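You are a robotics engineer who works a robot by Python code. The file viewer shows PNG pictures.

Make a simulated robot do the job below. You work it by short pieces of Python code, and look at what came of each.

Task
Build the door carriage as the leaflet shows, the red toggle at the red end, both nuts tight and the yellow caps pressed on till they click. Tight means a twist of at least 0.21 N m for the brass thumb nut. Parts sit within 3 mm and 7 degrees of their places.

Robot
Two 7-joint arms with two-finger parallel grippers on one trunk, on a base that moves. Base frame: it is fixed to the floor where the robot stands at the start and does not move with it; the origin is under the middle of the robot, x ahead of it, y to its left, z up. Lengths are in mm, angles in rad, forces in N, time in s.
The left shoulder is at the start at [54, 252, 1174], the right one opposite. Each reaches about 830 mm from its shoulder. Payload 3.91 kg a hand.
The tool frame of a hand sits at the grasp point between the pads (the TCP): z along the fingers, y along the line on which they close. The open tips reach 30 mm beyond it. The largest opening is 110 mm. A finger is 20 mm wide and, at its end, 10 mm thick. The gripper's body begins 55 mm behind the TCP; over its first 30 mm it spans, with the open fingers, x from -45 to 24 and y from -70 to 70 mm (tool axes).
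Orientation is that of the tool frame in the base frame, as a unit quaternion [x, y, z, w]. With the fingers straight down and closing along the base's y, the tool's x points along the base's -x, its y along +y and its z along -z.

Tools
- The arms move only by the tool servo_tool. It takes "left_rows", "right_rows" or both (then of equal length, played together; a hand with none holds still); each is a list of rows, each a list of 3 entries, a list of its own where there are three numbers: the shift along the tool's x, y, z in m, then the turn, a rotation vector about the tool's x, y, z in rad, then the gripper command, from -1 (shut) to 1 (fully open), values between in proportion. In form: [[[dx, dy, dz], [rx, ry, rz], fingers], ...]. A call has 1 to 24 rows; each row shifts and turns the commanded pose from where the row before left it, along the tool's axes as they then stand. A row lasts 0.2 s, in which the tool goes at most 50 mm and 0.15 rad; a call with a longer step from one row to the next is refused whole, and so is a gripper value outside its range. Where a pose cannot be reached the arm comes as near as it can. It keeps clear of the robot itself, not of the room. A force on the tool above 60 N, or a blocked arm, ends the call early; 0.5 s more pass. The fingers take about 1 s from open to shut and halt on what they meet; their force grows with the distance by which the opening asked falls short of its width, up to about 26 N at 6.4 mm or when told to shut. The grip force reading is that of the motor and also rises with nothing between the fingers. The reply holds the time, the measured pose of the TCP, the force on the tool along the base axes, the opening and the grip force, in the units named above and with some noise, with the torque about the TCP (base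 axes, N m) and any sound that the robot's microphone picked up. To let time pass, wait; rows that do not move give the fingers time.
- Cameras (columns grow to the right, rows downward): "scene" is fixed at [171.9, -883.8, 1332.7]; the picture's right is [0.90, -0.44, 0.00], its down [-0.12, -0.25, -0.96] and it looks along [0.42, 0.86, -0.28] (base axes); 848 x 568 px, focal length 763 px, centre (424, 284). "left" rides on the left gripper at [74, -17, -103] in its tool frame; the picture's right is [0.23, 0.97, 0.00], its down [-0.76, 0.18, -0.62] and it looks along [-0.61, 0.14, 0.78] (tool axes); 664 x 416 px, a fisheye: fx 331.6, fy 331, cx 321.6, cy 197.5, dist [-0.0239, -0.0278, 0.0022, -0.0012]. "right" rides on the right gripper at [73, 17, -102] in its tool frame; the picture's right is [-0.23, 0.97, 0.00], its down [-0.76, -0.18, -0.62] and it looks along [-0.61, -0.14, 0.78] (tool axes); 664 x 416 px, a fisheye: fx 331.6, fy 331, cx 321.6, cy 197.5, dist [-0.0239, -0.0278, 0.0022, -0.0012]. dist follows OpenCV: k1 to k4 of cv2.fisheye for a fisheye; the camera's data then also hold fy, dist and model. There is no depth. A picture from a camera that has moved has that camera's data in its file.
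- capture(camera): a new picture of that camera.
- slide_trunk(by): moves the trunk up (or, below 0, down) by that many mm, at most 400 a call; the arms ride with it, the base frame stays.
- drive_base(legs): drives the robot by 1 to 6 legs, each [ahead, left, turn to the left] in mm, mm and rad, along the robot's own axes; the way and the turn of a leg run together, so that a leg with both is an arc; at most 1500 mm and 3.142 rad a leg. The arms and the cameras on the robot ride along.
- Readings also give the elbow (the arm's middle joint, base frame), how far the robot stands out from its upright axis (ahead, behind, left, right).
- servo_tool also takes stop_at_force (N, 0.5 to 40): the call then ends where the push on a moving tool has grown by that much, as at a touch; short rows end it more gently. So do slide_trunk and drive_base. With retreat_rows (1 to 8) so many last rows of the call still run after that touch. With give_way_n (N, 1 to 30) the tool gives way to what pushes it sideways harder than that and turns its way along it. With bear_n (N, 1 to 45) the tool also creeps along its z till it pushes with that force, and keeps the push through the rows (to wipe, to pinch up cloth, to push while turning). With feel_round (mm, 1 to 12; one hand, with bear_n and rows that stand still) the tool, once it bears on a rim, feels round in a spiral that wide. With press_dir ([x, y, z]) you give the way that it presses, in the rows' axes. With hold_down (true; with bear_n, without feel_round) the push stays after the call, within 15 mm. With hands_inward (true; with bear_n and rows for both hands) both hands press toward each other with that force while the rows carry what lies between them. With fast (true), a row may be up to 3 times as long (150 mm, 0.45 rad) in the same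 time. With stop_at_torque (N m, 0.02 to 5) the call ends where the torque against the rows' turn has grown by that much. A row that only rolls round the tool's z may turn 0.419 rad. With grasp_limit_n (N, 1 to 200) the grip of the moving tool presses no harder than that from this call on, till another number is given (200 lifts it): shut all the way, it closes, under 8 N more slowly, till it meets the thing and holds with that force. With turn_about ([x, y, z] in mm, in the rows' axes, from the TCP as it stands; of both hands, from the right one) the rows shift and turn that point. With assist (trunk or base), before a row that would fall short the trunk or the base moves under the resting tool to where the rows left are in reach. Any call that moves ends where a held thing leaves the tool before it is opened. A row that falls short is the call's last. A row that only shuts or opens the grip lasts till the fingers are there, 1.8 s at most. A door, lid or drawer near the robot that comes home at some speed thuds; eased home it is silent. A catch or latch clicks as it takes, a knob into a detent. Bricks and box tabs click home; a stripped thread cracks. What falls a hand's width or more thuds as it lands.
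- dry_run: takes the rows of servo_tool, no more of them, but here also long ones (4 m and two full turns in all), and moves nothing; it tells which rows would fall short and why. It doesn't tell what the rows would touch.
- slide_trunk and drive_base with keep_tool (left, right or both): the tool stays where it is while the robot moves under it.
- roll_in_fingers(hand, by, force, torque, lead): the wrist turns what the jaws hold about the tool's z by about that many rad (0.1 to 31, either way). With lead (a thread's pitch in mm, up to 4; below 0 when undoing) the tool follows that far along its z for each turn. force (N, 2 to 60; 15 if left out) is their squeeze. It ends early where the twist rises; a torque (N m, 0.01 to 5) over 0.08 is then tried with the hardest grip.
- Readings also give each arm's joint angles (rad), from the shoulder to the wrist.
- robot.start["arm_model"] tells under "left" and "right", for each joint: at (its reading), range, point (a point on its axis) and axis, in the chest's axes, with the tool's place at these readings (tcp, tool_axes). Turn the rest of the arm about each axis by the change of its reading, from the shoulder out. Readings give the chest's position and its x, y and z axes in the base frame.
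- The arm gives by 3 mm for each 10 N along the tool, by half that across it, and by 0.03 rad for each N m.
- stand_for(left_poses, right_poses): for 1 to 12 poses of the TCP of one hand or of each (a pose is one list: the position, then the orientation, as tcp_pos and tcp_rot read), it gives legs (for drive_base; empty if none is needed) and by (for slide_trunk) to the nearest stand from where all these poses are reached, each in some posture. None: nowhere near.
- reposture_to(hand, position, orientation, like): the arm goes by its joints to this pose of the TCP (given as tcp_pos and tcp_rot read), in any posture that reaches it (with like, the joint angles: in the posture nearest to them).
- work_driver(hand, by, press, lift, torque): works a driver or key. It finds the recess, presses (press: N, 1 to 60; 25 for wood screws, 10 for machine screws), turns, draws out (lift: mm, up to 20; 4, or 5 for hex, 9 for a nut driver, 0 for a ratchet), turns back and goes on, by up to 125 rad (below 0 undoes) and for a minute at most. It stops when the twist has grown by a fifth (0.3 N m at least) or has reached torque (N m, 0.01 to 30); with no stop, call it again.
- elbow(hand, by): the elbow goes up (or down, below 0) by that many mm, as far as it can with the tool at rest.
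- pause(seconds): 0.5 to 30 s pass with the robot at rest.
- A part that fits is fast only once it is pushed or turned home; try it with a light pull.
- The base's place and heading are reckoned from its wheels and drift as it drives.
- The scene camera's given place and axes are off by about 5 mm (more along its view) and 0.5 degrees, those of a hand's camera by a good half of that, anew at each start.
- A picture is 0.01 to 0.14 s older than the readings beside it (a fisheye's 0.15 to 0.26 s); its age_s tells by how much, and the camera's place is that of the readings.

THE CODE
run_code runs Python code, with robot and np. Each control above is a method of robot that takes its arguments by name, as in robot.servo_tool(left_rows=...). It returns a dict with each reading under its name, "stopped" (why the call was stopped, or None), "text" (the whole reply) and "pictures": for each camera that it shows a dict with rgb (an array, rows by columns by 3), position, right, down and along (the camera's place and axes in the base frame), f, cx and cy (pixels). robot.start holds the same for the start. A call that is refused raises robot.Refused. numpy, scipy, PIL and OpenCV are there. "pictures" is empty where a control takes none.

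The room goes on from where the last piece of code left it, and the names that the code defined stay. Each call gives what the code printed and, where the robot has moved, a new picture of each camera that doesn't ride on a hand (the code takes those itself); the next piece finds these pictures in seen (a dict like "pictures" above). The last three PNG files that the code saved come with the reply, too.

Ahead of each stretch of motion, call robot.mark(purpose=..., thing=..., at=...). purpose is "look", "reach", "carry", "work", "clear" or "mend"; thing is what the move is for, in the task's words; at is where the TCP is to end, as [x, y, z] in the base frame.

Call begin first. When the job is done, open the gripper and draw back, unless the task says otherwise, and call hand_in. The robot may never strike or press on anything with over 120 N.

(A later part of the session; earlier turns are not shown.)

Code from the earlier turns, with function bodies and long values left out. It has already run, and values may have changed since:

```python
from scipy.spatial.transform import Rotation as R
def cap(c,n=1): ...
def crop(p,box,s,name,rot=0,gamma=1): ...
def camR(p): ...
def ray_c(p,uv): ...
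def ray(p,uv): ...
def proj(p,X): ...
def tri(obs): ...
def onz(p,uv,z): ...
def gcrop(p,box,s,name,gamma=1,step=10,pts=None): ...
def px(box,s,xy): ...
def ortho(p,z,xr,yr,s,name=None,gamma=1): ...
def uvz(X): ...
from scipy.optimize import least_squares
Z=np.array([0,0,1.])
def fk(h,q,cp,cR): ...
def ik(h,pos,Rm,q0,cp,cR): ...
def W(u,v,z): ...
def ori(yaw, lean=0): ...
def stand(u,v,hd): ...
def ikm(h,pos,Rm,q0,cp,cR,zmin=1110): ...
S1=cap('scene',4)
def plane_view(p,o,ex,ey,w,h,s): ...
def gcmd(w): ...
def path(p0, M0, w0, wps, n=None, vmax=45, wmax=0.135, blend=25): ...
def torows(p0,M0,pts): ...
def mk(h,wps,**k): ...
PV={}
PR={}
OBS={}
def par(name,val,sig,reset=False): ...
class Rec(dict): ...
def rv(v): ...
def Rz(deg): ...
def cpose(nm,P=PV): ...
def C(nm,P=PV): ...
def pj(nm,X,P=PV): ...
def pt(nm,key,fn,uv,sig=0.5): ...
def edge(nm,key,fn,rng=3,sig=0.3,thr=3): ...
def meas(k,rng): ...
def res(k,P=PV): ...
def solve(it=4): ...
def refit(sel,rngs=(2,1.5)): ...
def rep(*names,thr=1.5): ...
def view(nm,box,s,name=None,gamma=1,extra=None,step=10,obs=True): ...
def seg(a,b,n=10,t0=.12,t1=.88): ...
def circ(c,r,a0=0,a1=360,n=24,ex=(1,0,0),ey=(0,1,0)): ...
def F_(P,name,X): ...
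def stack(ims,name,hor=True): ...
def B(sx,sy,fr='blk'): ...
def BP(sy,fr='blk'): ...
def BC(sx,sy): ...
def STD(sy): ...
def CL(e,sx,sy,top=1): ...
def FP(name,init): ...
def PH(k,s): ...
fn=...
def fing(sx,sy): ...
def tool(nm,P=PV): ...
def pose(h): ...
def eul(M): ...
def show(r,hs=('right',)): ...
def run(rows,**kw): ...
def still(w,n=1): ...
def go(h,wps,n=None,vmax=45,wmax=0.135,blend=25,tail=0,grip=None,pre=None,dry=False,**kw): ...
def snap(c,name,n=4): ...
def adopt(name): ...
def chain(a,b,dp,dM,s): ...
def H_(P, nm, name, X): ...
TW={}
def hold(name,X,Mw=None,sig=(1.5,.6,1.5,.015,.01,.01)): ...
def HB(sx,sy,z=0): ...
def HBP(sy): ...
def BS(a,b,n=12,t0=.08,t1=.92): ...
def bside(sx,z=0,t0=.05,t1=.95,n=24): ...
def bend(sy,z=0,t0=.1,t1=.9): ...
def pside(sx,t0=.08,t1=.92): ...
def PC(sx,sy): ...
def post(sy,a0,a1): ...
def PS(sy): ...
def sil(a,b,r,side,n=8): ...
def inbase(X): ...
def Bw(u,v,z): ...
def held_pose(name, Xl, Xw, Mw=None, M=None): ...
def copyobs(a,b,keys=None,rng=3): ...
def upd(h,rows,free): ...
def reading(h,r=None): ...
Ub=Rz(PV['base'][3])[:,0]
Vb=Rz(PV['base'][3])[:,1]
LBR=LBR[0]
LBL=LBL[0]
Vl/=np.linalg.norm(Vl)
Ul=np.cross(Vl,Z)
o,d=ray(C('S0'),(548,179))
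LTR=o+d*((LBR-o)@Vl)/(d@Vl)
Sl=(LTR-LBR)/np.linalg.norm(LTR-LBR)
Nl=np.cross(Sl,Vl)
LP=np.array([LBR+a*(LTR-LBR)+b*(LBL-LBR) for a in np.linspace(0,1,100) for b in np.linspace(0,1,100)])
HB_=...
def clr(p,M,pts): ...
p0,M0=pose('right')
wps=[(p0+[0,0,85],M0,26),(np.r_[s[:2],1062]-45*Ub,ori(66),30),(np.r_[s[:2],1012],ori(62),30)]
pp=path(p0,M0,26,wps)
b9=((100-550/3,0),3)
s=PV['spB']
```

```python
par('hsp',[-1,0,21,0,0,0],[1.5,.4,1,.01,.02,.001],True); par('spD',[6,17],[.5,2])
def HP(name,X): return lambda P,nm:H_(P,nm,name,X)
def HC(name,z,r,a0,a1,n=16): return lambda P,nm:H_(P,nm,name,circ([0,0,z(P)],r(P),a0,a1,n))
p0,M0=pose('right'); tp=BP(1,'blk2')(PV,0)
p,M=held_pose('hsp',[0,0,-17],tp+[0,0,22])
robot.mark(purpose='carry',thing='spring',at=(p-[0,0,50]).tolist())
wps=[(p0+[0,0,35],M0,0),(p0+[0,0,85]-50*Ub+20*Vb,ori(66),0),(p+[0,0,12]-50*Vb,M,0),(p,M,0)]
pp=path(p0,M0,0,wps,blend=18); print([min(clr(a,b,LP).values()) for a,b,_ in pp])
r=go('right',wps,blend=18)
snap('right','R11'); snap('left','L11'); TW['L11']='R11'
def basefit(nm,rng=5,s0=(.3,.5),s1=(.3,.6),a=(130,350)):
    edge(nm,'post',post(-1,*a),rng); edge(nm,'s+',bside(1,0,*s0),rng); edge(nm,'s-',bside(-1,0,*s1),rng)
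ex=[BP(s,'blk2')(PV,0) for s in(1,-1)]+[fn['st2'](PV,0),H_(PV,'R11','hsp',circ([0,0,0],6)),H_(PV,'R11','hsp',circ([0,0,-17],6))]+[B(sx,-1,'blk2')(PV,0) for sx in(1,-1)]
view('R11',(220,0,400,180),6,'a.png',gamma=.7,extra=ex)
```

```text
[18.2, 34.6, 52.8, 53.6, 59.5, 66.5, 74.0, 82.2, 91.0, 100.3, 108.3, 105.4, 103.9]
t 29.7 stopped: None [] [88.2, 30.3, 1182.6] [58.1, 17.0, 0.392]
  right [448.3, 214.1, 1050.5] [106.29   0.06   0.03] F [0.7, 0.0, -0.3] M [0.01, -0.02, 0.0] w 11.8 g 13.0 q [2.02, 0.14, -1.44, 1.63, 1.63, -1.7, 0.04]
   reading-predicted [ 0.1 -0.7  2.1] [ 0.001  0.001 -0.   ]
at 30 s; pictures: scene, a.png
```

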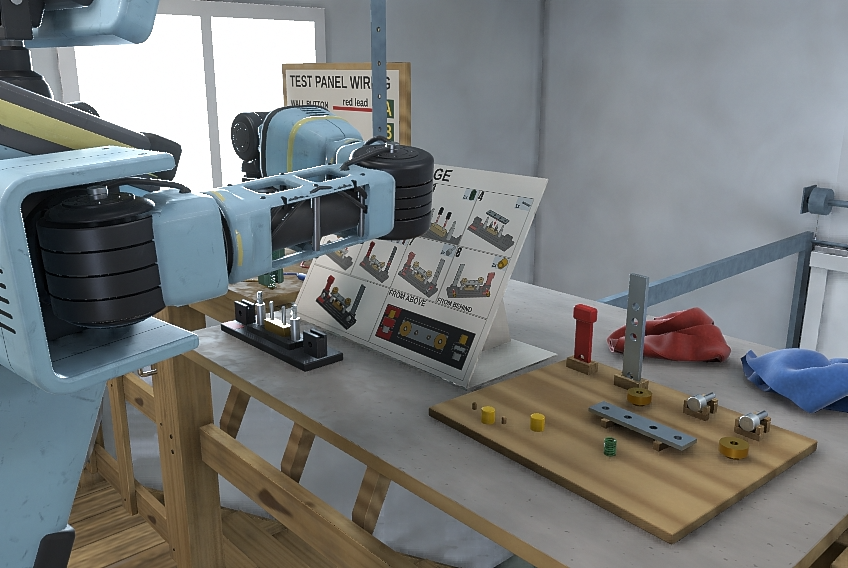

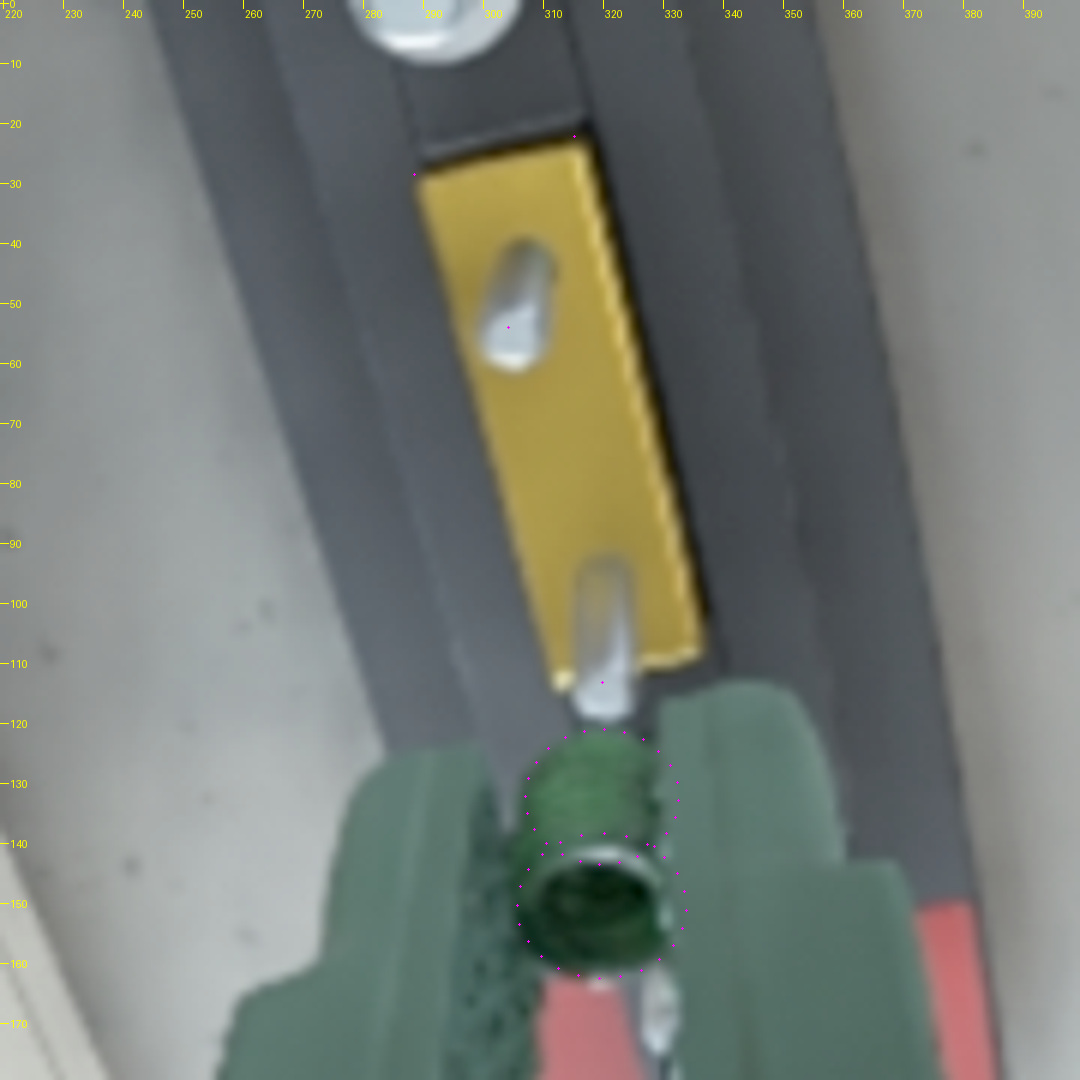

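```python
bb=((220,0),6)
for k,(f,a) in dict(a=(B(1,-1,'blk2'),(417,178)),b=(B(-1,-1,'blk2'),(586,141)),c=(B(-1,1,'blk2'),(706,661)),d=(B(1,1,'blk2'),(553,694)),e=(BP(-1,'blk2'),(513,340)),f=(BP(1,'blk2'),(605,695))).items(): pt('R11',k,f,px(*bb,a),.6)
solve(2)
edge('R11','s+',bside(1,0,.35,.55),3); edge('R11','s-',bside(-1,0,.35,.85),3)
edge('R11','spb',HC('hsp',lambda P:-P['spD'][1],lambda P:P['spD'][0],240,340),3,.6); edge('R11','spt',HC('hsp',lambda P:0,lambda P:P['spD'][0],30,120),3,.6)
refit(lambda k:k[0]=='R11'); adopt('R11'); rep('hsp','blk2','spD','d_R11')
def blkedge(nm,rng=4):
    for sx in(1,-1): edge(nm,'be%d'%sx,lambda P,nm,sx=sx:F_(P,'blk2',seg([sx*P['blkD'][0],-26,0],[sx*P['blkD'][0],0,0],10,0,1)),rng)
    edge(nm,'bee',lambda P,nm:F_(P,'blk2',seg([-6,-P['blkD'][1],0],[3,-P['blkD'][1],0],8,0,1)),rng)
tp=BP(1,'blk2')(PV,0); print(inbase(tp),inbase(H_(PV,'R11','hsp',[0,0,-17])))
p,M=held_pose('hsp',[0,0,-17],tp+[0,0,3],M=ori(106.3))
r=go('right',[(p,M,0)],vmax=12)
snap('right','R12'); snap('left','L12'); TW['L12']='R12'
blkedge('R12'); edge('R12','s+',bside(1,0,.35,.55),4); edge('R12','s-',bside(-1,0,.35,.7),4); refit(lambda k:k[0]=='R12'); adopt('R12'); rep('d_R12')
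print(inbase(BP(1,'blk2')(PV,0)),inbase(H_(PV,'R12','hsp',[0,0,-17])))
ex=[BP(s,'blk2')(PV,0) for s in(1,-1)]+[H_(PV,'R12','hsp',circ([0,0,0],6)),H_(PV,'R12','hsp',circ([0,0,-17],6))]
stack([view('L12',(170,170,230,235),8,gamma=.7,extra=ex),view('R12',(260,10,380,175),3.5,gamma=.7,extra=ex)],'a.png')
```

```text
est [ 447.97  214.85 1049.06] [106.27   0.05   0.01]
hsp [-0.8, 0.04, 21.03, -0.01, -0.0, -0.0] +- [0.62, 0.26, 0.91, 0.01, 0.02, 0.0]
blk2 [451.93, 200.51, 960.5, 15.73] +- [0.38, 0.64, 1.01, 0.33]
spD [6.08, 18.07] +- [0.28, 1.24]
d_R11 [0.0792, 0.0547, -1.1535, -0.0002, -0.0004, -0.0003] +- [0.411, 0.574, 0.476, 0.003, 0.002, 0.002]
bad: [(('L3', 'po-11'), 2.5), (('L9', 'c'), 1.6)]
[ 0.64 16.43 54.56] [ 0.56 15.33 75.95]
t 30.9 stopped: None [] [88.2, 30.2, 1182.6] [58.1, 17.0, 0.392]
  right [449.1, 213.6, 1029.6] [106.23  -0.03   0.  ] F [0.7, 0.4, 0.2] M [0.03, -0.01, 0.0] w 11.8 g 12.8 q [1.99, 0.14, -1.46, 1.64, 1.6, -1.68, 0.04]
   reading-predicted [ 1.  -1.2 -0.7] [-0.001 -0.    -0.001]
est [ 448.55  215.25 1030.04] [106.27  -0.02  -0.01]
d_R12 [-0.1216, 0.5423, 0.1163, 0.0004, -0.0002, 0.0007] +- [0.356, 0.476, 0.41, 0.002, 0.002, 0.002]
bad: [(('L3', 'po-11'), 2.5), (('L9', 'c'), 1.6)]
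[ 0.53 16.06 55.03] [ 1.23 15.46 57.06]
at 31 s; pictures: scene, a.png
```

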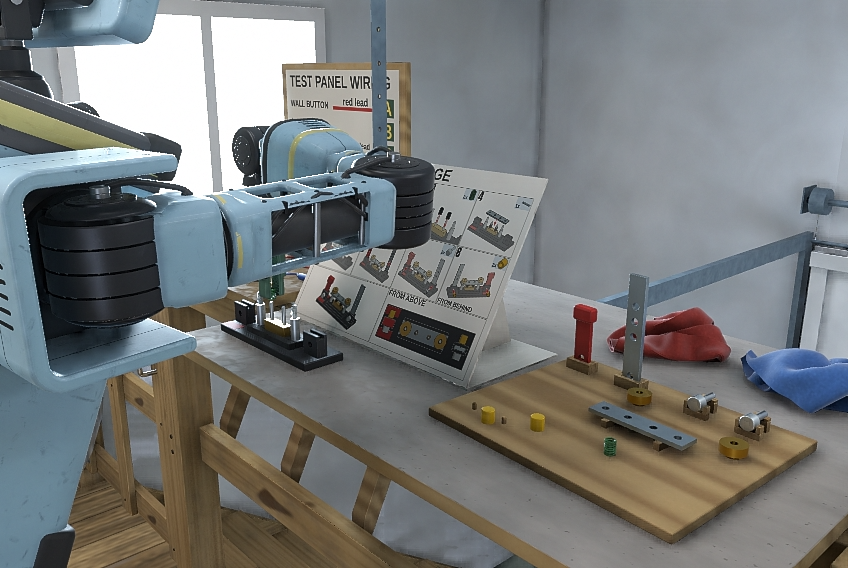

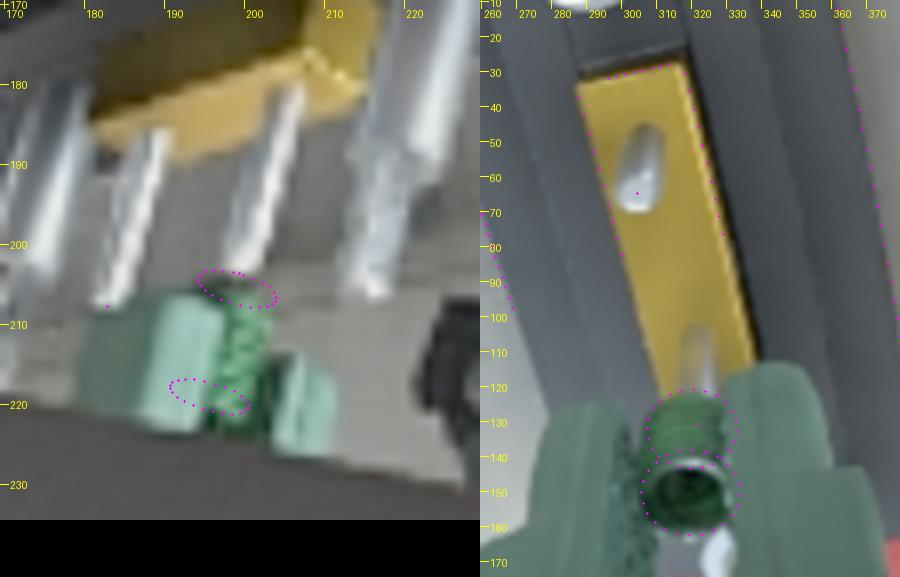

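```python
p0,M=pose('right'); sh=-.4*Ub+.5*Vb
pts=[(p0+sh+[0,0,z],M,0) for z in(-1,-3,-6,-10,-15,-20,-25,-29,-32,-34)]
r=run({'right':torows(p0,M,pts)},stop_at_force=3.5)
print(inbase(pose('right')[0])-inbase(p0))
snap('right','R13',2); snap('left','L13',2)
stack([view('L13',(170,160,230,225),6,gamma=.7),view('R13',(260,30,380,195),2.5,gamma=.7)],'a.png')
```

```text
t 33.2 stopped: None [] [88.1, 30.2, 1182.7] [58.1, 17.0, 0.392]
  right [447.8, 216.0, 997.5] [106.23   0.03   0.03] F [0.1, 0.0, 2.1] M [0.0, -0.03, -0.01] w 11.8 g 12.9 q [1.94, 0.14, -1.5, 1.65, 1.54, -1.64, 0.04]
   reading-predicted [-0.1  0.4  1.3] [ 0.001  0.001 -0.001]
[ -0.39   0.7  -33.42]
at 33 s; pictures: scene, a.png
```

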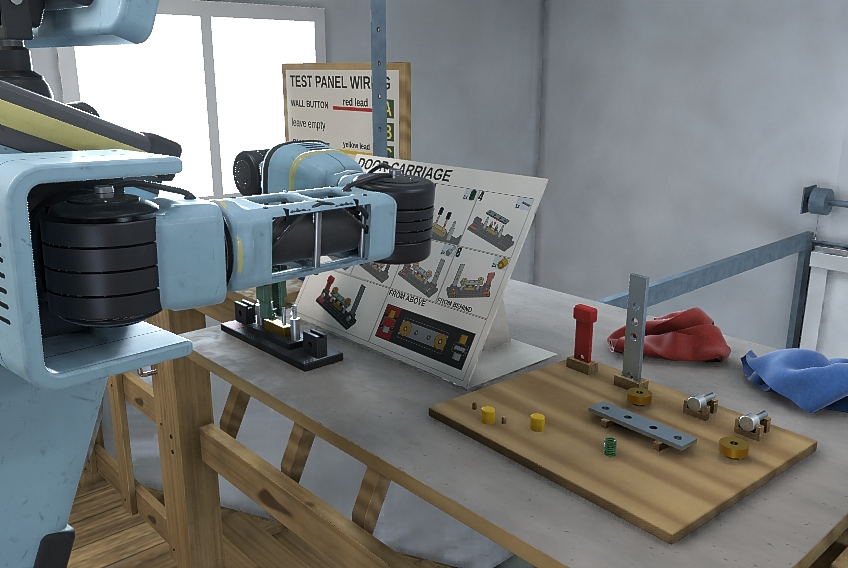

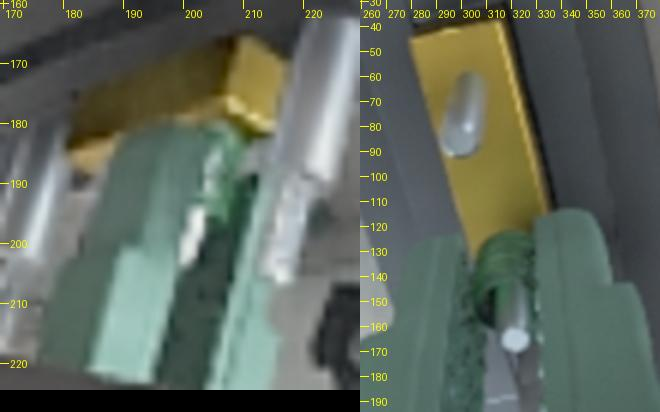

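```python
p0,M0=pose('right'); s=PV['spA']
robot.mark(purpose='reach',thing='second spring',at=[s[0],s[1],974])
wps=[(p0+[0,0,62],M0,24),(np.r_[s[:2],1050]+40*Vb,ori(105),28),(np.r_[s[:2],1010],ori(105),28)]
r=go('right',wps,pre=24)
snap('right','R14'); snap('left','L14')
ex=[fn[k](PV,0) for k in fn]
stack([view('L14',(170,160,230,225),5,gamma=.7),view('R14',(100,0,460,250),3.5,extra=ex)],'a.png')
```

```text
t 37.5 stopped: None [] [88.6, 29.9, 1183.4] [58.1, 17.0, 0.392]
  right [664.7, -314.1, 1009.0] [104.87  -0.    -0.07] F [-0.3, 0.6, 0.4] M [0.01, -0.01, 0.01] w 26.9 g 0.0 q [1.8, 1.43, -1.31, 1.65, 1.55, -1.66, -1.21]
   reading-predicted [-0.4  0.1 -0.8] [ 0.    -0.001 -0.002]
at 38 s; pictures: scene, a.png
```

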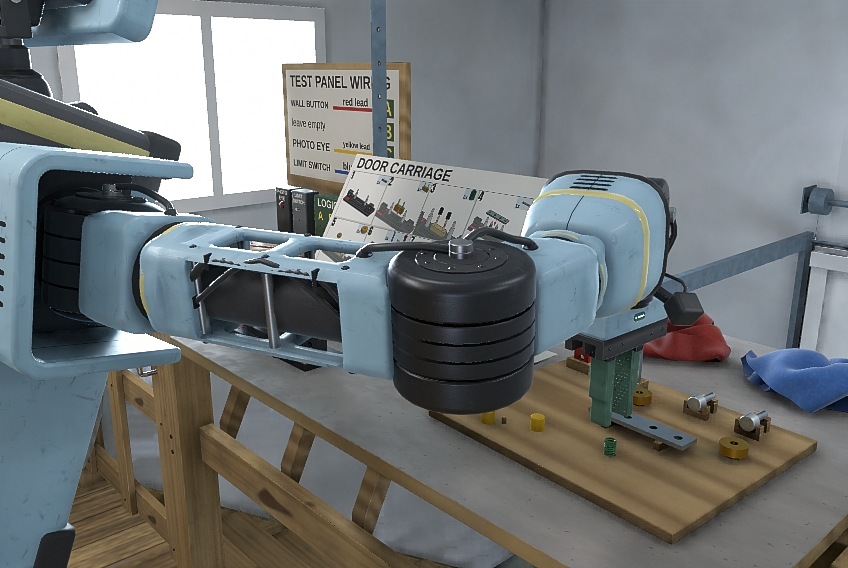

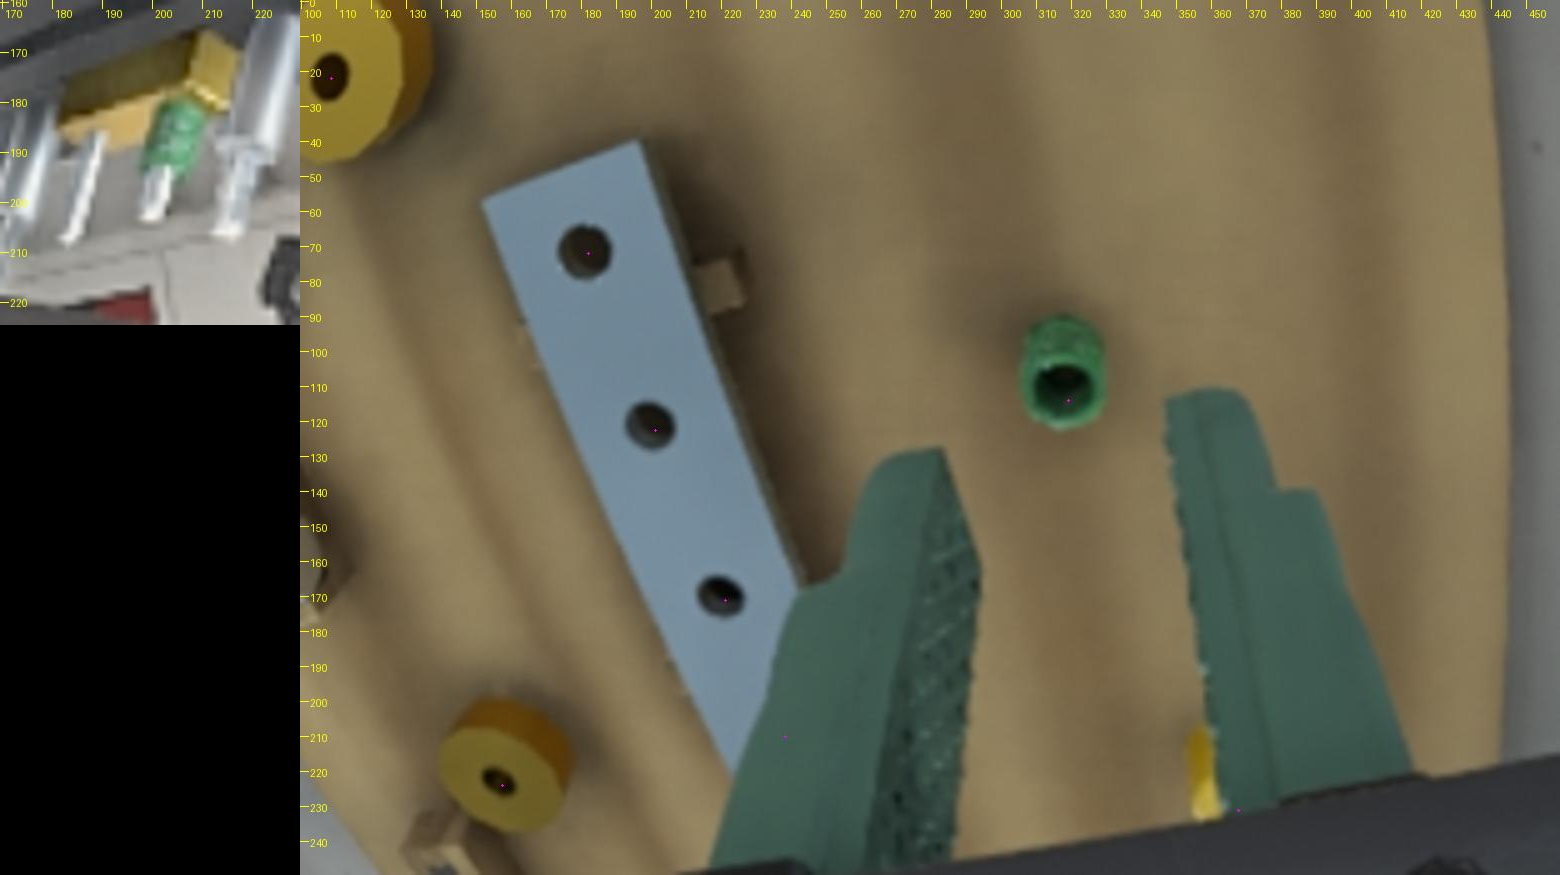

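```python
bb=((100-300/3.5,0),3.5)
for k,a in dict(spA=(1063,390),h4=(585,251),h3=(651,425),h2=(721,596),nut2=(329,76),nut1=(498,781)).items(): pt('R14',k,fn[k],px(*bb,a),.4)
pt('R14','f+-',fing(1,-1),px(*bb,(944,446)),.8); pt('R14','f++',fing(1,1),px(*bb,(1163,398)),.8)
solve(3); adopt('R14'); rep('spA','plate','nut1','nut2')
s=PV['spA']; r=go('right',[(np.r_[s[:2],973.2],ori(105),24)],vmax=20,grip=0,grasp_limit_n=14)
assert 10<r['right_width']<14
snap('right','R15')
par('hsp2',[0,0,21,0,0,0],[1.5,.4,1,.01,.02,.001],True)
edge('R15','spb',HC('hsp2',lambda P:-P['spD'][1],lambda P:P['spD'][0],240,340),4,.6); edge('R15','spt',HC('hsp2',lambda P:0,lambda P:P['spD'][0],30,120),4,.6)
refit(lambda k:k[0]=='R15'); rep('hsp2')
p0,M0=pose('right'); tp=BP(-1,'blk2')(PV,0)
p,M=held_pose('hsp2',[0,0,-18],tp+[0,0,5],M=ori(106))
robot.mark(purpose='carry',thing='second spring',at=(p-[0,0,34]).tolist())
wps=[(p0+[0,0,70],M0,0),(p+[0,0,32],M,0),(p,M,0)]
r=go('right',wps,blend=22)
snap('right','R16'); snap('left','L16'); TW['L16']='R16'
blkedge('R16',5); basefit('R16',5,(.25,.45),(.25,.6)); copyobs('R15','R16',['spb','spt']); refit(lambda k:k[0]=='R16',(3,2,1.5)); adopt('R16'); rep('d_R16','hsp2')
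print(inbase(BP(-1,'blk2')(PV,0)),inbase(H_(PV,'R16','hsp2',[0,0,-18])))
ex=[BP(s,'blk2')(PV,0) for s in(1,-1)]+[H_(PV,'R16','hsp2',circ([0,0,0],6)),H_(PV,'R16','hsp2',circ([0,0,-18],6))]
stack([view('L16',(155,170,215,235),8,gamma=.7,extra=ex),view('R16',(250,20,380,185),4,gamma=.7,extra=ex)],'a.png')
```

```text
est [ 664.96 -313.34 1009.74] [104.88   0.03  -0.04]
spA [666.02, -314.56, 951.69] +- [0.53, 0.67, 0.99]
plate [727.95, -291.26, 948.63, 12.91] +- [0.55, 0.62, 0.91, 0.28]
nut1 [782.56, -228.49, 949.38] +- [0.83, 0.79, 1.17]
nut2 [781.83, -375.06, 949.57] +- [0.84, 0.73, 1.09]
bad: [(('L3', 'po-11'), 2.5), (('L9', 'c'), 1.7)]
t 40.2 stopped: None [] [88.6, 29.8, 1183.3] [58.1, 17.0, 0.392]
  right [667.2, -315.9, 973.6] [104.87  -0.13  -0.01] F [-0.7, -0.9, 0.3] M [-0.03, 0.01, 0.0] w 11.9 g 10.5 q [1.73, 1.42, -1.34, 1.64, 1.53, -1.57, -1.22]
   reading-predicted [ 1.4 -0.6  0.2] [-0.002 -0.001 -0.002]
hsp2 [-1.02, -0.18, 21.64, 0.01, -0.03, 0.0] +- [0.59, 0.25, 0.87, 0.01, 0.02, 0.0]
bad: [(('L3', 'po-11'), 2.5), (('L9', 'c'), 1.7)]
t 43.8 stopped: None [] [88.9, 29.8, 1181.6] [58.1, 16.9, 0.392]
  right [455.0, 181.5, 1032.6] [106.12  -0.02   0.14] F [-0.4, -0.2, 0.0] M [-0.05, -0.01, 0.0] w 12.1 g 12.7 q [1.99, 0.24, -1.45, 1.75, 1.61, -1.69, 0.05]
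   reading-predicted [-1.4 -1.3 -1.9] [-0.001  0.002  0.002]
est [ 455.36  182.23 1035.29] [106.19   0.02   0.17]
d_R16 [0.0561, 0.8989, 2.6961, 0.0006, 0.0008, 0.0013] +- [0.288, 0.309, 0.419, 0.003, 0.002, 0.002]
hsp2 [-1.04, -0.22, 21.72, 0.01, -0.03, 0.0] +- [0.58, 0.22, 0.86, 0.01, 0.02, 0.0]
bad: [(('L3', 'po-11'), 2.5), (('L9', 'c'), 1.7), (('R16', 'be-1'), 1.7)]
[  0.23 -18.19  54.76] [ -1.15 -17.62  60.92]
at 44 s; pictures: scene, a.png
```

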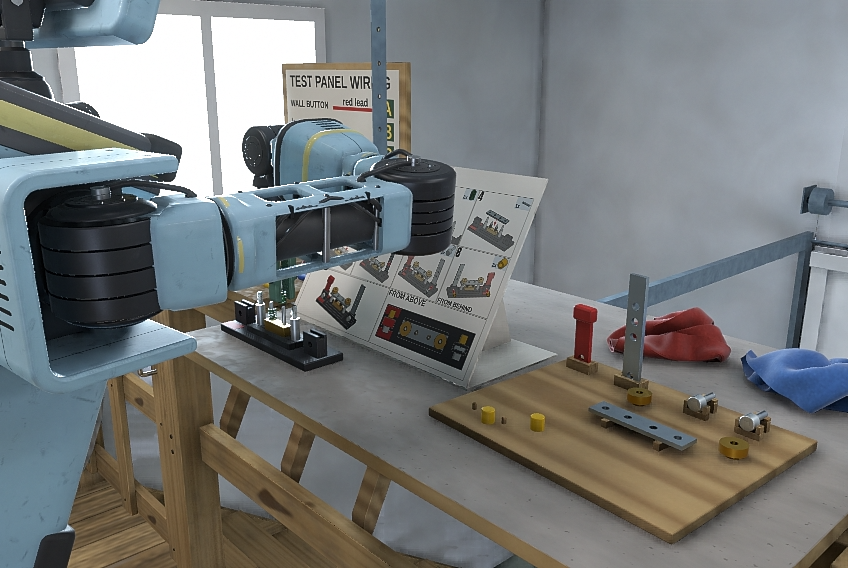

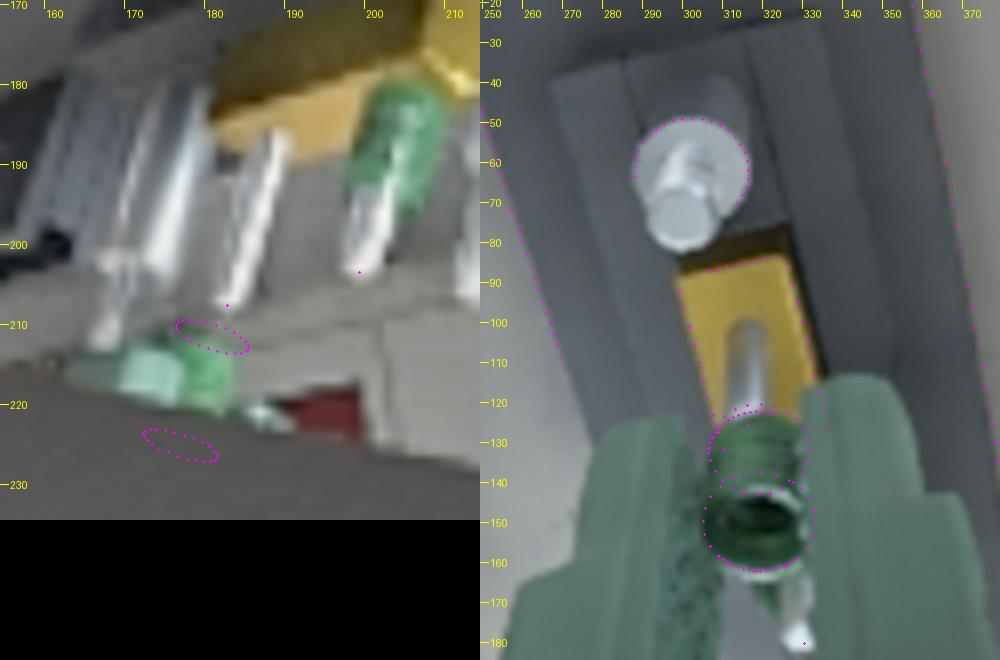

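```python
p0,M=pose('right'); sh=1.1*Ub+.1*Vb
pts=[(p0+sh+[0,0,z],M,0) for z in(-2,-5,-8,-11,-15,-20,-25,-30,-34,-37,-38)]
r=run({'right':torows(p0,M,pts)},stop_at_force=3.5)
print(inbase(pose('right')[0])-inbase(p0))
snap('right','R17',3); snap('left','L17',2)
blkedge('R17',5); basefit('R17',5,(.25,.45),(.25,.6)); refit(lambda k:k[0]=='R17',(3,2,1.5)); adopt('R17'); rep('d_R17')
stack([view('L17',(160,160,230,225),6,gamma=.7),view('R17',(220,10,400,195),3,gamma=.7)],'a.png')
```

```text
t 46.3 stopped: None [] [88.7, 29.9, 1181.7] [58.1, 17.0, 0.392]
  right [455.8, 182.9, 997.3] [106.14  -0.06  -0.02] F [-0.3, -0.4, 3.3] M [0.03, 0.06, -0.01] w 12.1 g 12.5 q [1.93, 0.25, -1.49, 1.75, 1.55, -1.65, 0.05]
   reading-predicted [-0.2 -0.   0. ] [-0.    -0.004 -0.001]
[  1.02   0.1  -37.98]
est [456.51 182.39 996.65] [106.25  -0.02   0.08]
d_R17 [0.3142, -0.1942, -0.6705, 0.0002, 0.0019, 0.0018] +- [0.251, 0.272, 0.338, 0.002, 0.002, 0.002]
bad: [(('L3', 'po-11'), 2.5), (('L9', 'c'), 1.7), (('R16', 'be-1'), 1.7), (('R17', 'be1'), 2.0), (('R17', 'be-1'), 2.7)]
at 46 s; pictures: scene, a.png
```

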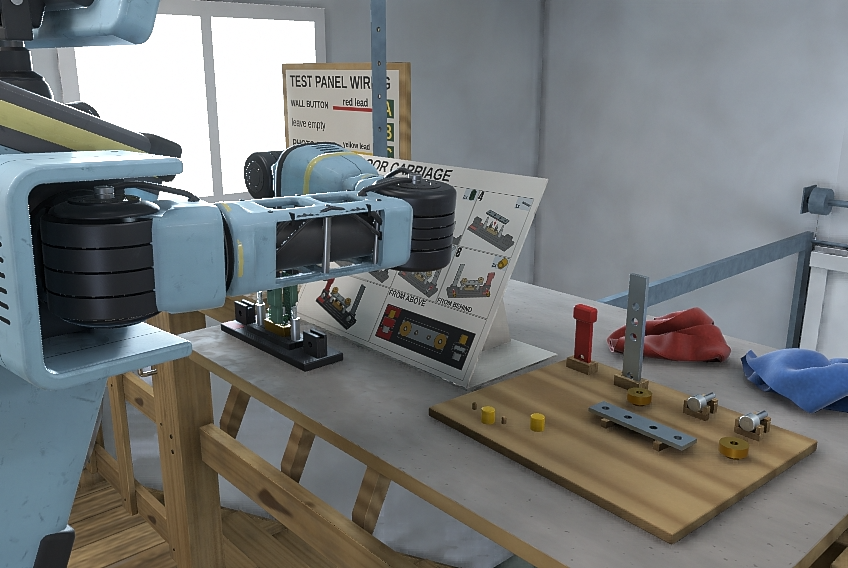

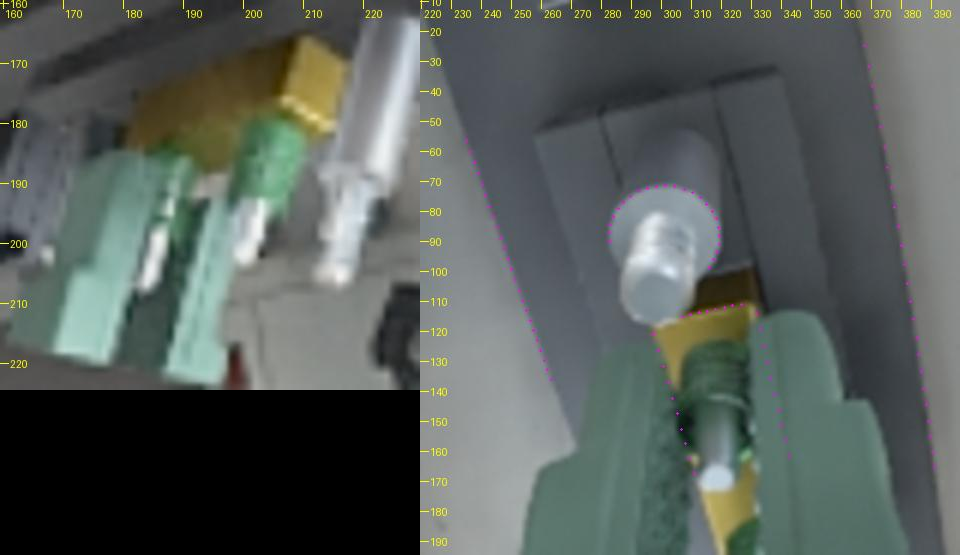

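```python
for k in[('L3','po-11'),('L9','c'),('R16','be-1'),('R17','be1'),('R17','be-1')]: OBS.pop(k,None)
p0,M0=pose('right'); s=PV['plate']
robot.mark(purpose='reach',thing='four-hole plate',at=[s[0],s[1],969])
wps=[(p0+[0,0,62],M0,24),(np.r_[s[:2],1060]+30*Vb-40*Ub,ori(103),44),(np.r_[s[:2],1003],ori(90+s[3]),44)]
r=go('right',wps,pre=24,grasp_limit_n=200)
snap('right','R18'); snap('left','L18')
par('plD',[13,62,4.2,3.8,5],[2,3,1,1,2])
def PLF(fr):
    return (lambda P,nm,X:F_(P,fr,X)) if len(PV[fr])==4 else (lambda P,nm,X:H_(P,nm,fr,X))
def platefit(nm,fr,rng=4,holes=(0,1,2,3),sides=((-58,-10),(-58,-10)),end=True):
    T_=PLF(fr)
    for i,(k,sg,ri) in enumerate([('baseD',-1,2),('blkD',-1,3),('blkD',1,3),('baseD',1,2)]):
        if i in holes: edge(nm,'ph%d'%i,lambda P,nm,k=k,sg=sg,ri=ri:T_(P,nm,circ([0,sg*P[k][2],0],P['plD'][ri],n=16)),rng)
    for sx,ab in zip((1,-1),sides):
        if ab: edge(nm,'ps%d'%sx,lambda P,nm,sx=sx,ab=ab:T_(P,nm,seg([sx*P['plD'][0],ab[0],0],[sx*P['plD'][0],ab[1],0],14,0,1)),rng)
    if end: edge(nm,'pe',lambda P,nm:T_(P,nm,seg([-11,-P['plD'][1],0],[11,-P['plD'][1],0],10,0,1)),rng)
platefit('R14','plate',4,(0,1,2),((-58,40),(-58,10))); platefit('R18','plate',5)
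refit(lambda k:k[0] in('R14','R18'),(3,2,1.5)); adopt('R18'); rep('plate','plD','m_right','baseD','blkD')
stack([view('L18',(160,160,230,225),5,gamma=.7),view('R18',(0,0,460,270),3,extra=[PV['nut1'],PV['nut2']])],'a.png')
```

```text
t 50.5 stopped: None [] [87.8, 30.6, 1182.3] [58.1, 17.0, 0.392]
  right [726.9, -293.7, 1001.9] [103.08   0.08   0.24] F [0.5, 0.4, -0.3] M [0.0, 0.02, 0.0] w 44.7 g 0.0 q [1.87, 1.23, -1.38, 1.36, 1.52, -1.66, -1.27]
   reading-predicted [-1.3 -2.1 -0.8] [0.    0.004 0.002]
est [ 727.46 -294.15 1002.16] [103.08   0.06   0.19]
plate [727.88, -291.0, 949.18, 12.94] +- [0.41, 0.53, 0.82, 0.14]
plD [14.12, 62.04, 4.45, 4.24, 5.0] +- [0.06, 0.18, 0.05, 0.05, 2.0]
m_right [68.7989, 16.4973, -100.3557, -0.0035, -0.0028, -0.0019] +- [0.451, 0.242, 0.686, 0.001, 0.002, 0.001]
baseD [33.55, 119.93, 47.98, 62.92] +- [0.09, 0.23, 0.13, 0.37]
blkD [7.86, 27.93, 16.93, 29.24, 21.69] +- [0.05, 0.1, 0.06, 0.23, 0.47]
bad: [(('L3', 'po11'), 1.5)]
at 50 s; pictures: scene, a.png
```

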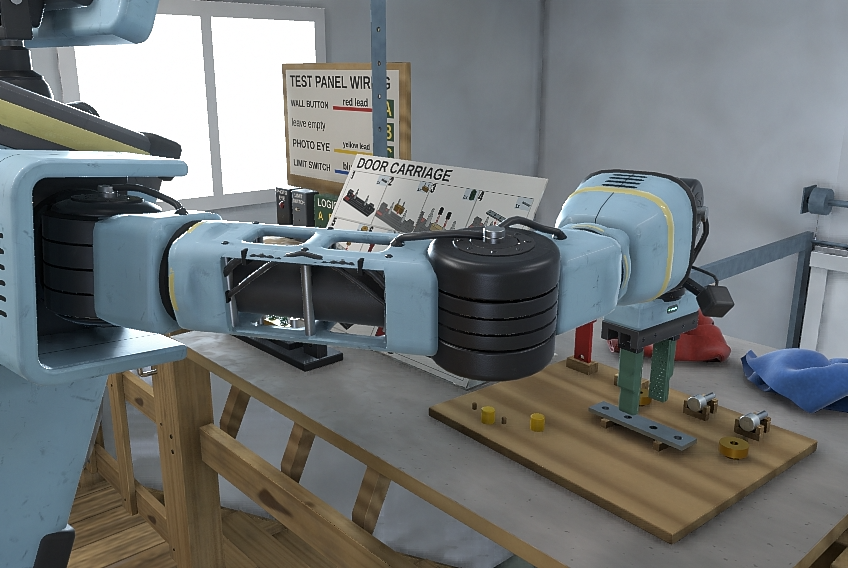

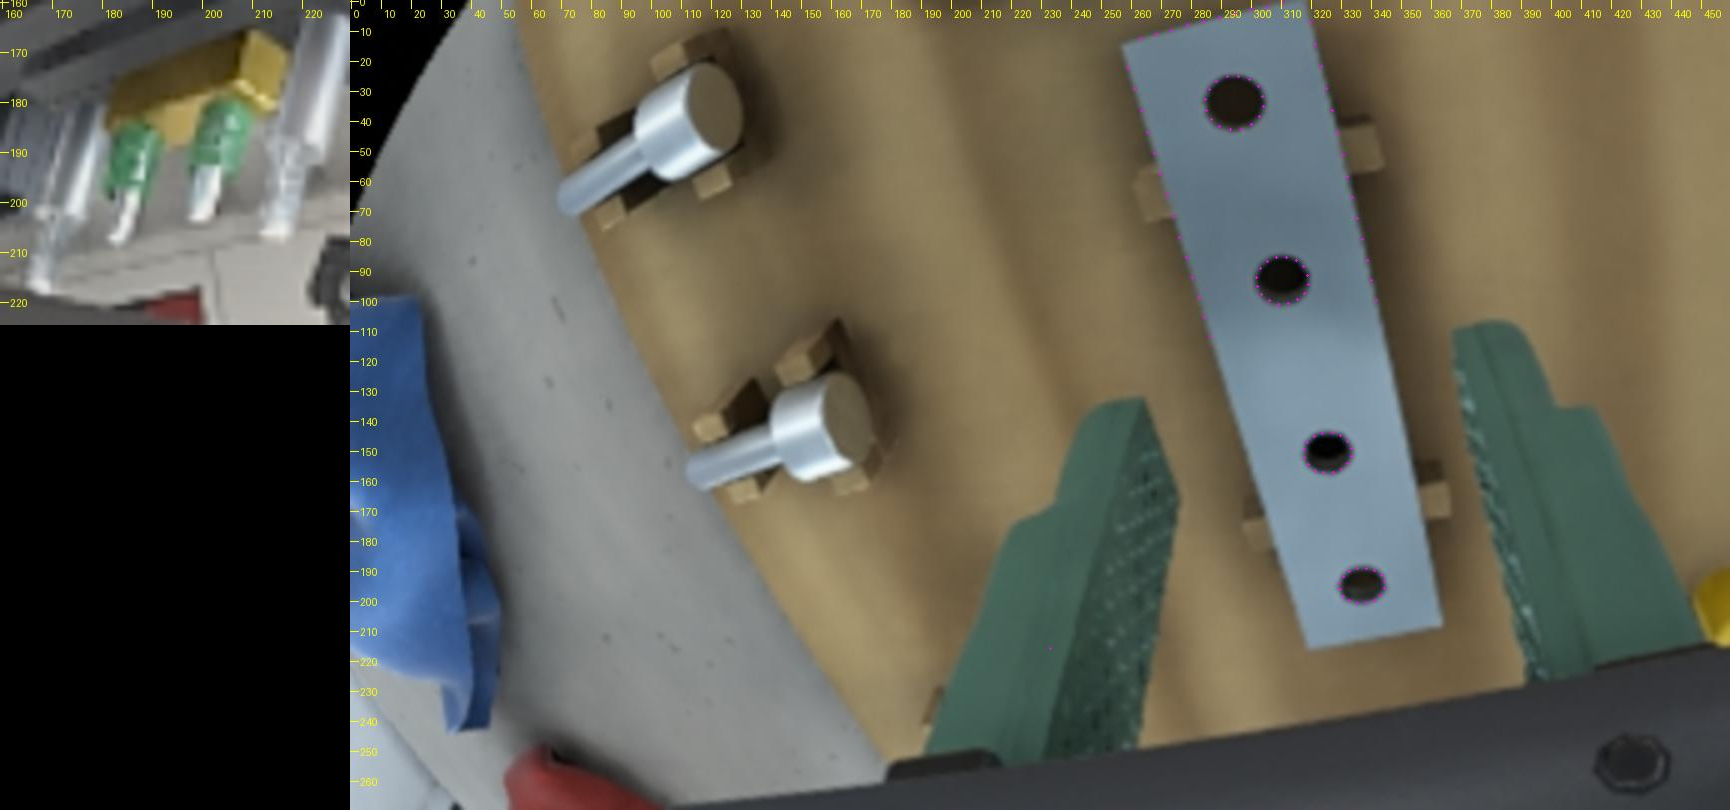

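```python
s=PV['plate']; r=go('right',[(np.r_[s[:2],969.],ori(90+s[3]),40)],vmax=20,grip=0)
assert 25<r['right_width']<30
hold('hpl',s[:3],sig=(1.5,1.,1.5,.02,.02,.01)); PV['hpl'][1]=PR['hpl'][0][1]=0
snap('right','R19')
platefit('R19','hpl',5,(0,1,2,3),((-58,-18),(-58,-18))); refit(lambda k:k[0]=='R19',(3,2,1.5)); rep('hpl')
p0,M0=pose('right')
p,M=held_pose('hpl',[0,0,-5],Bw(0,0,63+7),M=ori(90+PV['base'][3]))
robot.mark(purpose='carry',thing='four-hole plate',at=(p-[0,0,27]).tolist())
wps=[(p0+[0,0,40],M0,0),(p0+[0,0,85]-70*Ub+20*Vb,M0,0),(p+[0,0,30]-60*Vb,M,0),(p+[0,0,20],M,0),(p,M,0)]
pp=path(p0,M0,0,wps,blend=20); print([min(clr(a,b,LP).values()) for a,b,_ in pp])
r=go('right',wps,blend=20)
snap('right','R20'); snap('left','L20'); TW['L20']='R20'
platefit('R20','hpl',3,(),((-58,-18),(-58,-18)))
ex=[circ(BP(s,'blk2')(PV,0),2.4,n=8) for s in(1,-1)]+[circ(STD(s)(PV,0),3.2,n=8) for s in(1,-1)]+[H_(PV,'R20','hpl',[[sx*14,sy*62,0] for sx in(1,-1) for sy in(1,-1)])]
stack([view('L20',(140,170,240,235),6,gamma=.7,extra=ex),view('R20',(220,0,410,250),4,gamma=.7,extra=ex)],'a.png')
```

```text
t 52.1 stopped: None [] [87.9, 30.7, 1182.3] [58.1, 17.0, 0.392]
  right [728.7, -287.3, 968.0] [102.64  -0.3   -0.15] F [0.2, 0.4, 0.3] M [-0.03, 0.05, 0.04] w 27.4 g 26.4 q [1.8, 1.22, -1.39, 1.37, 1.5, -1.58, -1.25]
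   reading-predicted [ 0.2  3.3 -0.7] [-0.005 -0.004 -0.005]
hpl [1.94, 0.99, 19.4, -0.01, -0.0, -0.0] +- [0.35, 0.13, 0.65, 0.02, 0.0, 0.0]
bad: [(('L3', 'po11'), 1.5)]
[175.6, 175.3, 179.0, 164.0, 126.3, 93.8, 74.7, 76.3, 81.4, 86.6, 91.7, 96.9, 102.1, 107.1, 107.0, 100.5, 94.1]
t 56.0 stopped: None [] [87.9, 30.4, 1182.7] [58.1, 16.9, 0.392]
  right [452.5, 205.7, 1029.9] [106.09   0.1   -0.2 ] F [-1.2, -0.2, -1.3] M [0.0, -0.03, 0.0] w 27.5 g 25.8 q [1.99, 0.17, -1.47, 1.67, 1.6, -1.68, 0.04]
   reading-predicted [0.7 3.4 1. ] [ 0.003 -0.003 -0.005]
at 56 s; pictures: scene, a.png
```

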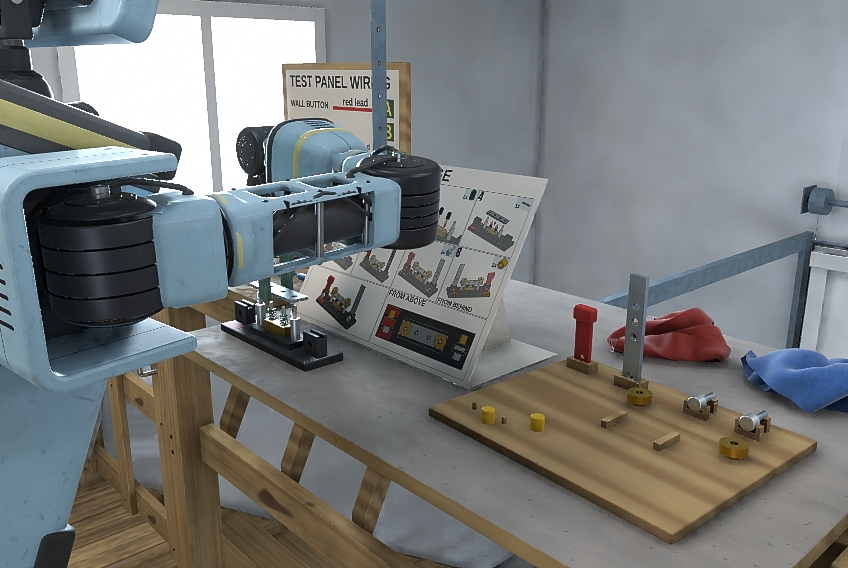

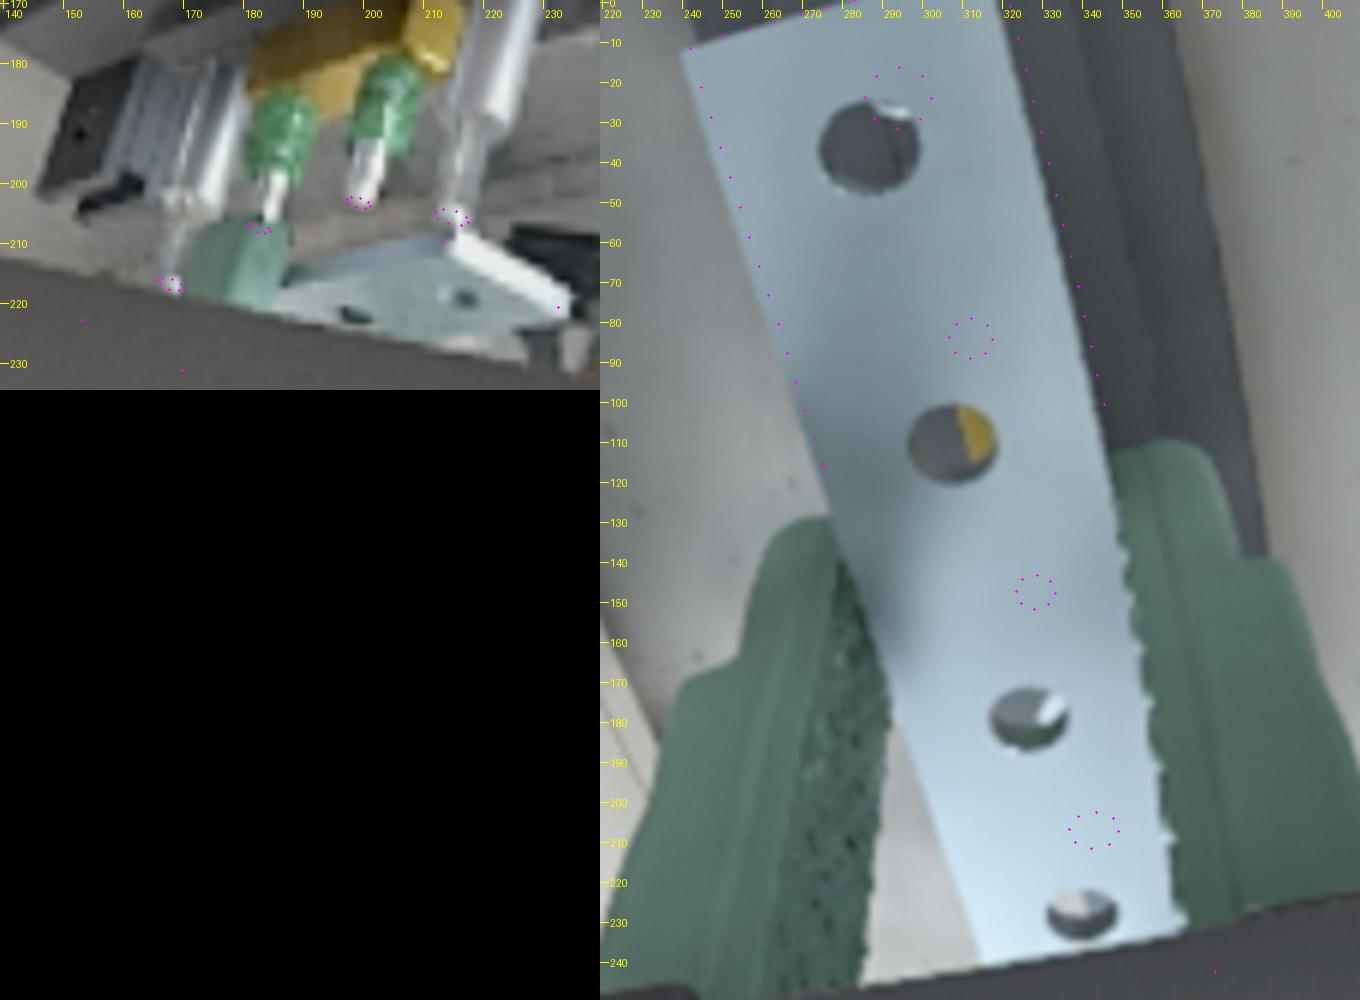

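```python
for k in [k for k in OBS if k[0]=='R19']: del OBS[k]
bb=((220-150,0),4); bl=((140,170),6)
for i,(k,sg,a) in enumerate([('baseD',-1,(869,148)),('blkD',-1,(953,444)),('blkD',1,(1029,719)),('baseD',1,(1082,914))]): pt('R20','hc%d'%i,lambda P,nm,k=k,sg=sg:H_(P,nm,'hpl',[0,sg*P[k][2],0]),px(*bb,a),.4)
for k,(sx,z,a) in dict(a=(-1,0,(456,250)),b=(-1,1,(458,230)),c=(1,0,(569,317))).items(): pt('L20',k,lambda P,nm,sx=sx,z=z:H_(P,nm,'hpl',[sx*P['plD'][0],P['plD'][1],-z*P['plD'][4]]),px(*bl,a),.6)
pt('L20','h',lambda P,nm:H_(P,nm,'hpl',[0,48,0]),px(*bl,(465,298)),.4); pt('L20','h3',lambda P,nm:H_(P,nm,'hpl',[0,17,0]),px(*bl,(356,315)),.4)
copyobs('L3','L20',['s-b','e+b','e-'])
solve(4)
edge('R20','s-',bside(-1,0,.28,.68),4)
refit(lambda k:k[0] in('R20','L20'),(3,2,1.5)); adopt('R20'); rep('hpl','d_R20','plD')
print(inbase(H_(PV,'R20','hpl',[[0,-48,-5],[0,48,-5]])))
def cmdchain(names):
    out=[(np.zeros(3),np.eye(3))]
    for nm in names[1:]:
        prev,dp,dM=OBS[(None,'ch'+nm)]['fn'].__defaults__; a,b=out[-1]; out.append((a+b@dp,b@dM))
    t0,M0=tool(names[0])
    def f(x):
        t=t0+x[:3]; M=rv(x[3:])@M0
        return np.concatenate([np.r_[tool(n)[0]-t-M@a,200*R.from_matrix(tool(n)[1]@(M@b).T).as_rotvec()] for n,(a,b) in zip(names,out)])
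    s=least_squares(f,np.zeros(6),loss='soft_l1',f_scale=.5)
    for n,e in zip(names,s.fun.reshape(-1,6)): print(n,(e[:3]@Rz(16.3)).round(2),(e[3:]*5).round(1))
cmdchain(['R%d'%i for i in range(8,21)])
```

```text
est [ 452.55  206.6  1030.62] [106.1    0.11  -0.11]
hpl [2.0, -0.1, 19.44, -0.0, -0.0, 0.0] +- [0.35, 0.14, 0.65, 0.02, 0.01, 0.0]
d_R20 [0.0985, 0.247, 0.3879, -0.0003, 0.0016, 0.0002] +- [0.373, 0.517, 0.494, 0.003, 0.002, 0.002]
plD [14.12, 61.99, 4.45, 4.23, 4.08] +- [0.05, 0.16, 0.05, 0.05, 0.7]
bad: [(('L3', 'po11'), 1.5), ((None, 'chR19'), 1.6)]
[[  2.77 -44.51  70.96]
 [  3.22  51.49  71.41]]
R8 [ 0.36 -0.9   0.43] [2.3 0.2 0.4]
R9 [-0.18  1.13 -0.13] [ 0.3 -0.5  2.2]
R10 [0.11 1.08 0.18] [-0.8 -1.5  1.4]
R11 [-0.67 -0.24 -0.08] [-0.4 -0.8  0.8]
R12 [-0.07 -0.82 -0.46] [-0.4 -0.9  0.1]
R13 [-0.03 -0.32  0.19] [ 0.1 -0.5 -0.3]
R14 [-0.3   0.87  0.19] [ 1.  -0.9 -1.6]
R15 [0.01 0.19 0.33] [ 0.2 -1.1 -1.4]
R16 [-0.01  0.05  0.54] [-0.7  0.5  0.9]
R17 [ 0.15 -0.35 -0.02] [-0.2  0.1 -0.1]
R18 [-0.45 -2.09 -0.46] [-1.4  2.5  2.6]
R19 [ 0.12  0.12 -0.55] [-2.2  1.4 -0.9]
R20 [ 1.05  2.26 -0.26] [-0.5  0.3 -3.2]
at 56 s; pictures: none, as the robot has not moved
```

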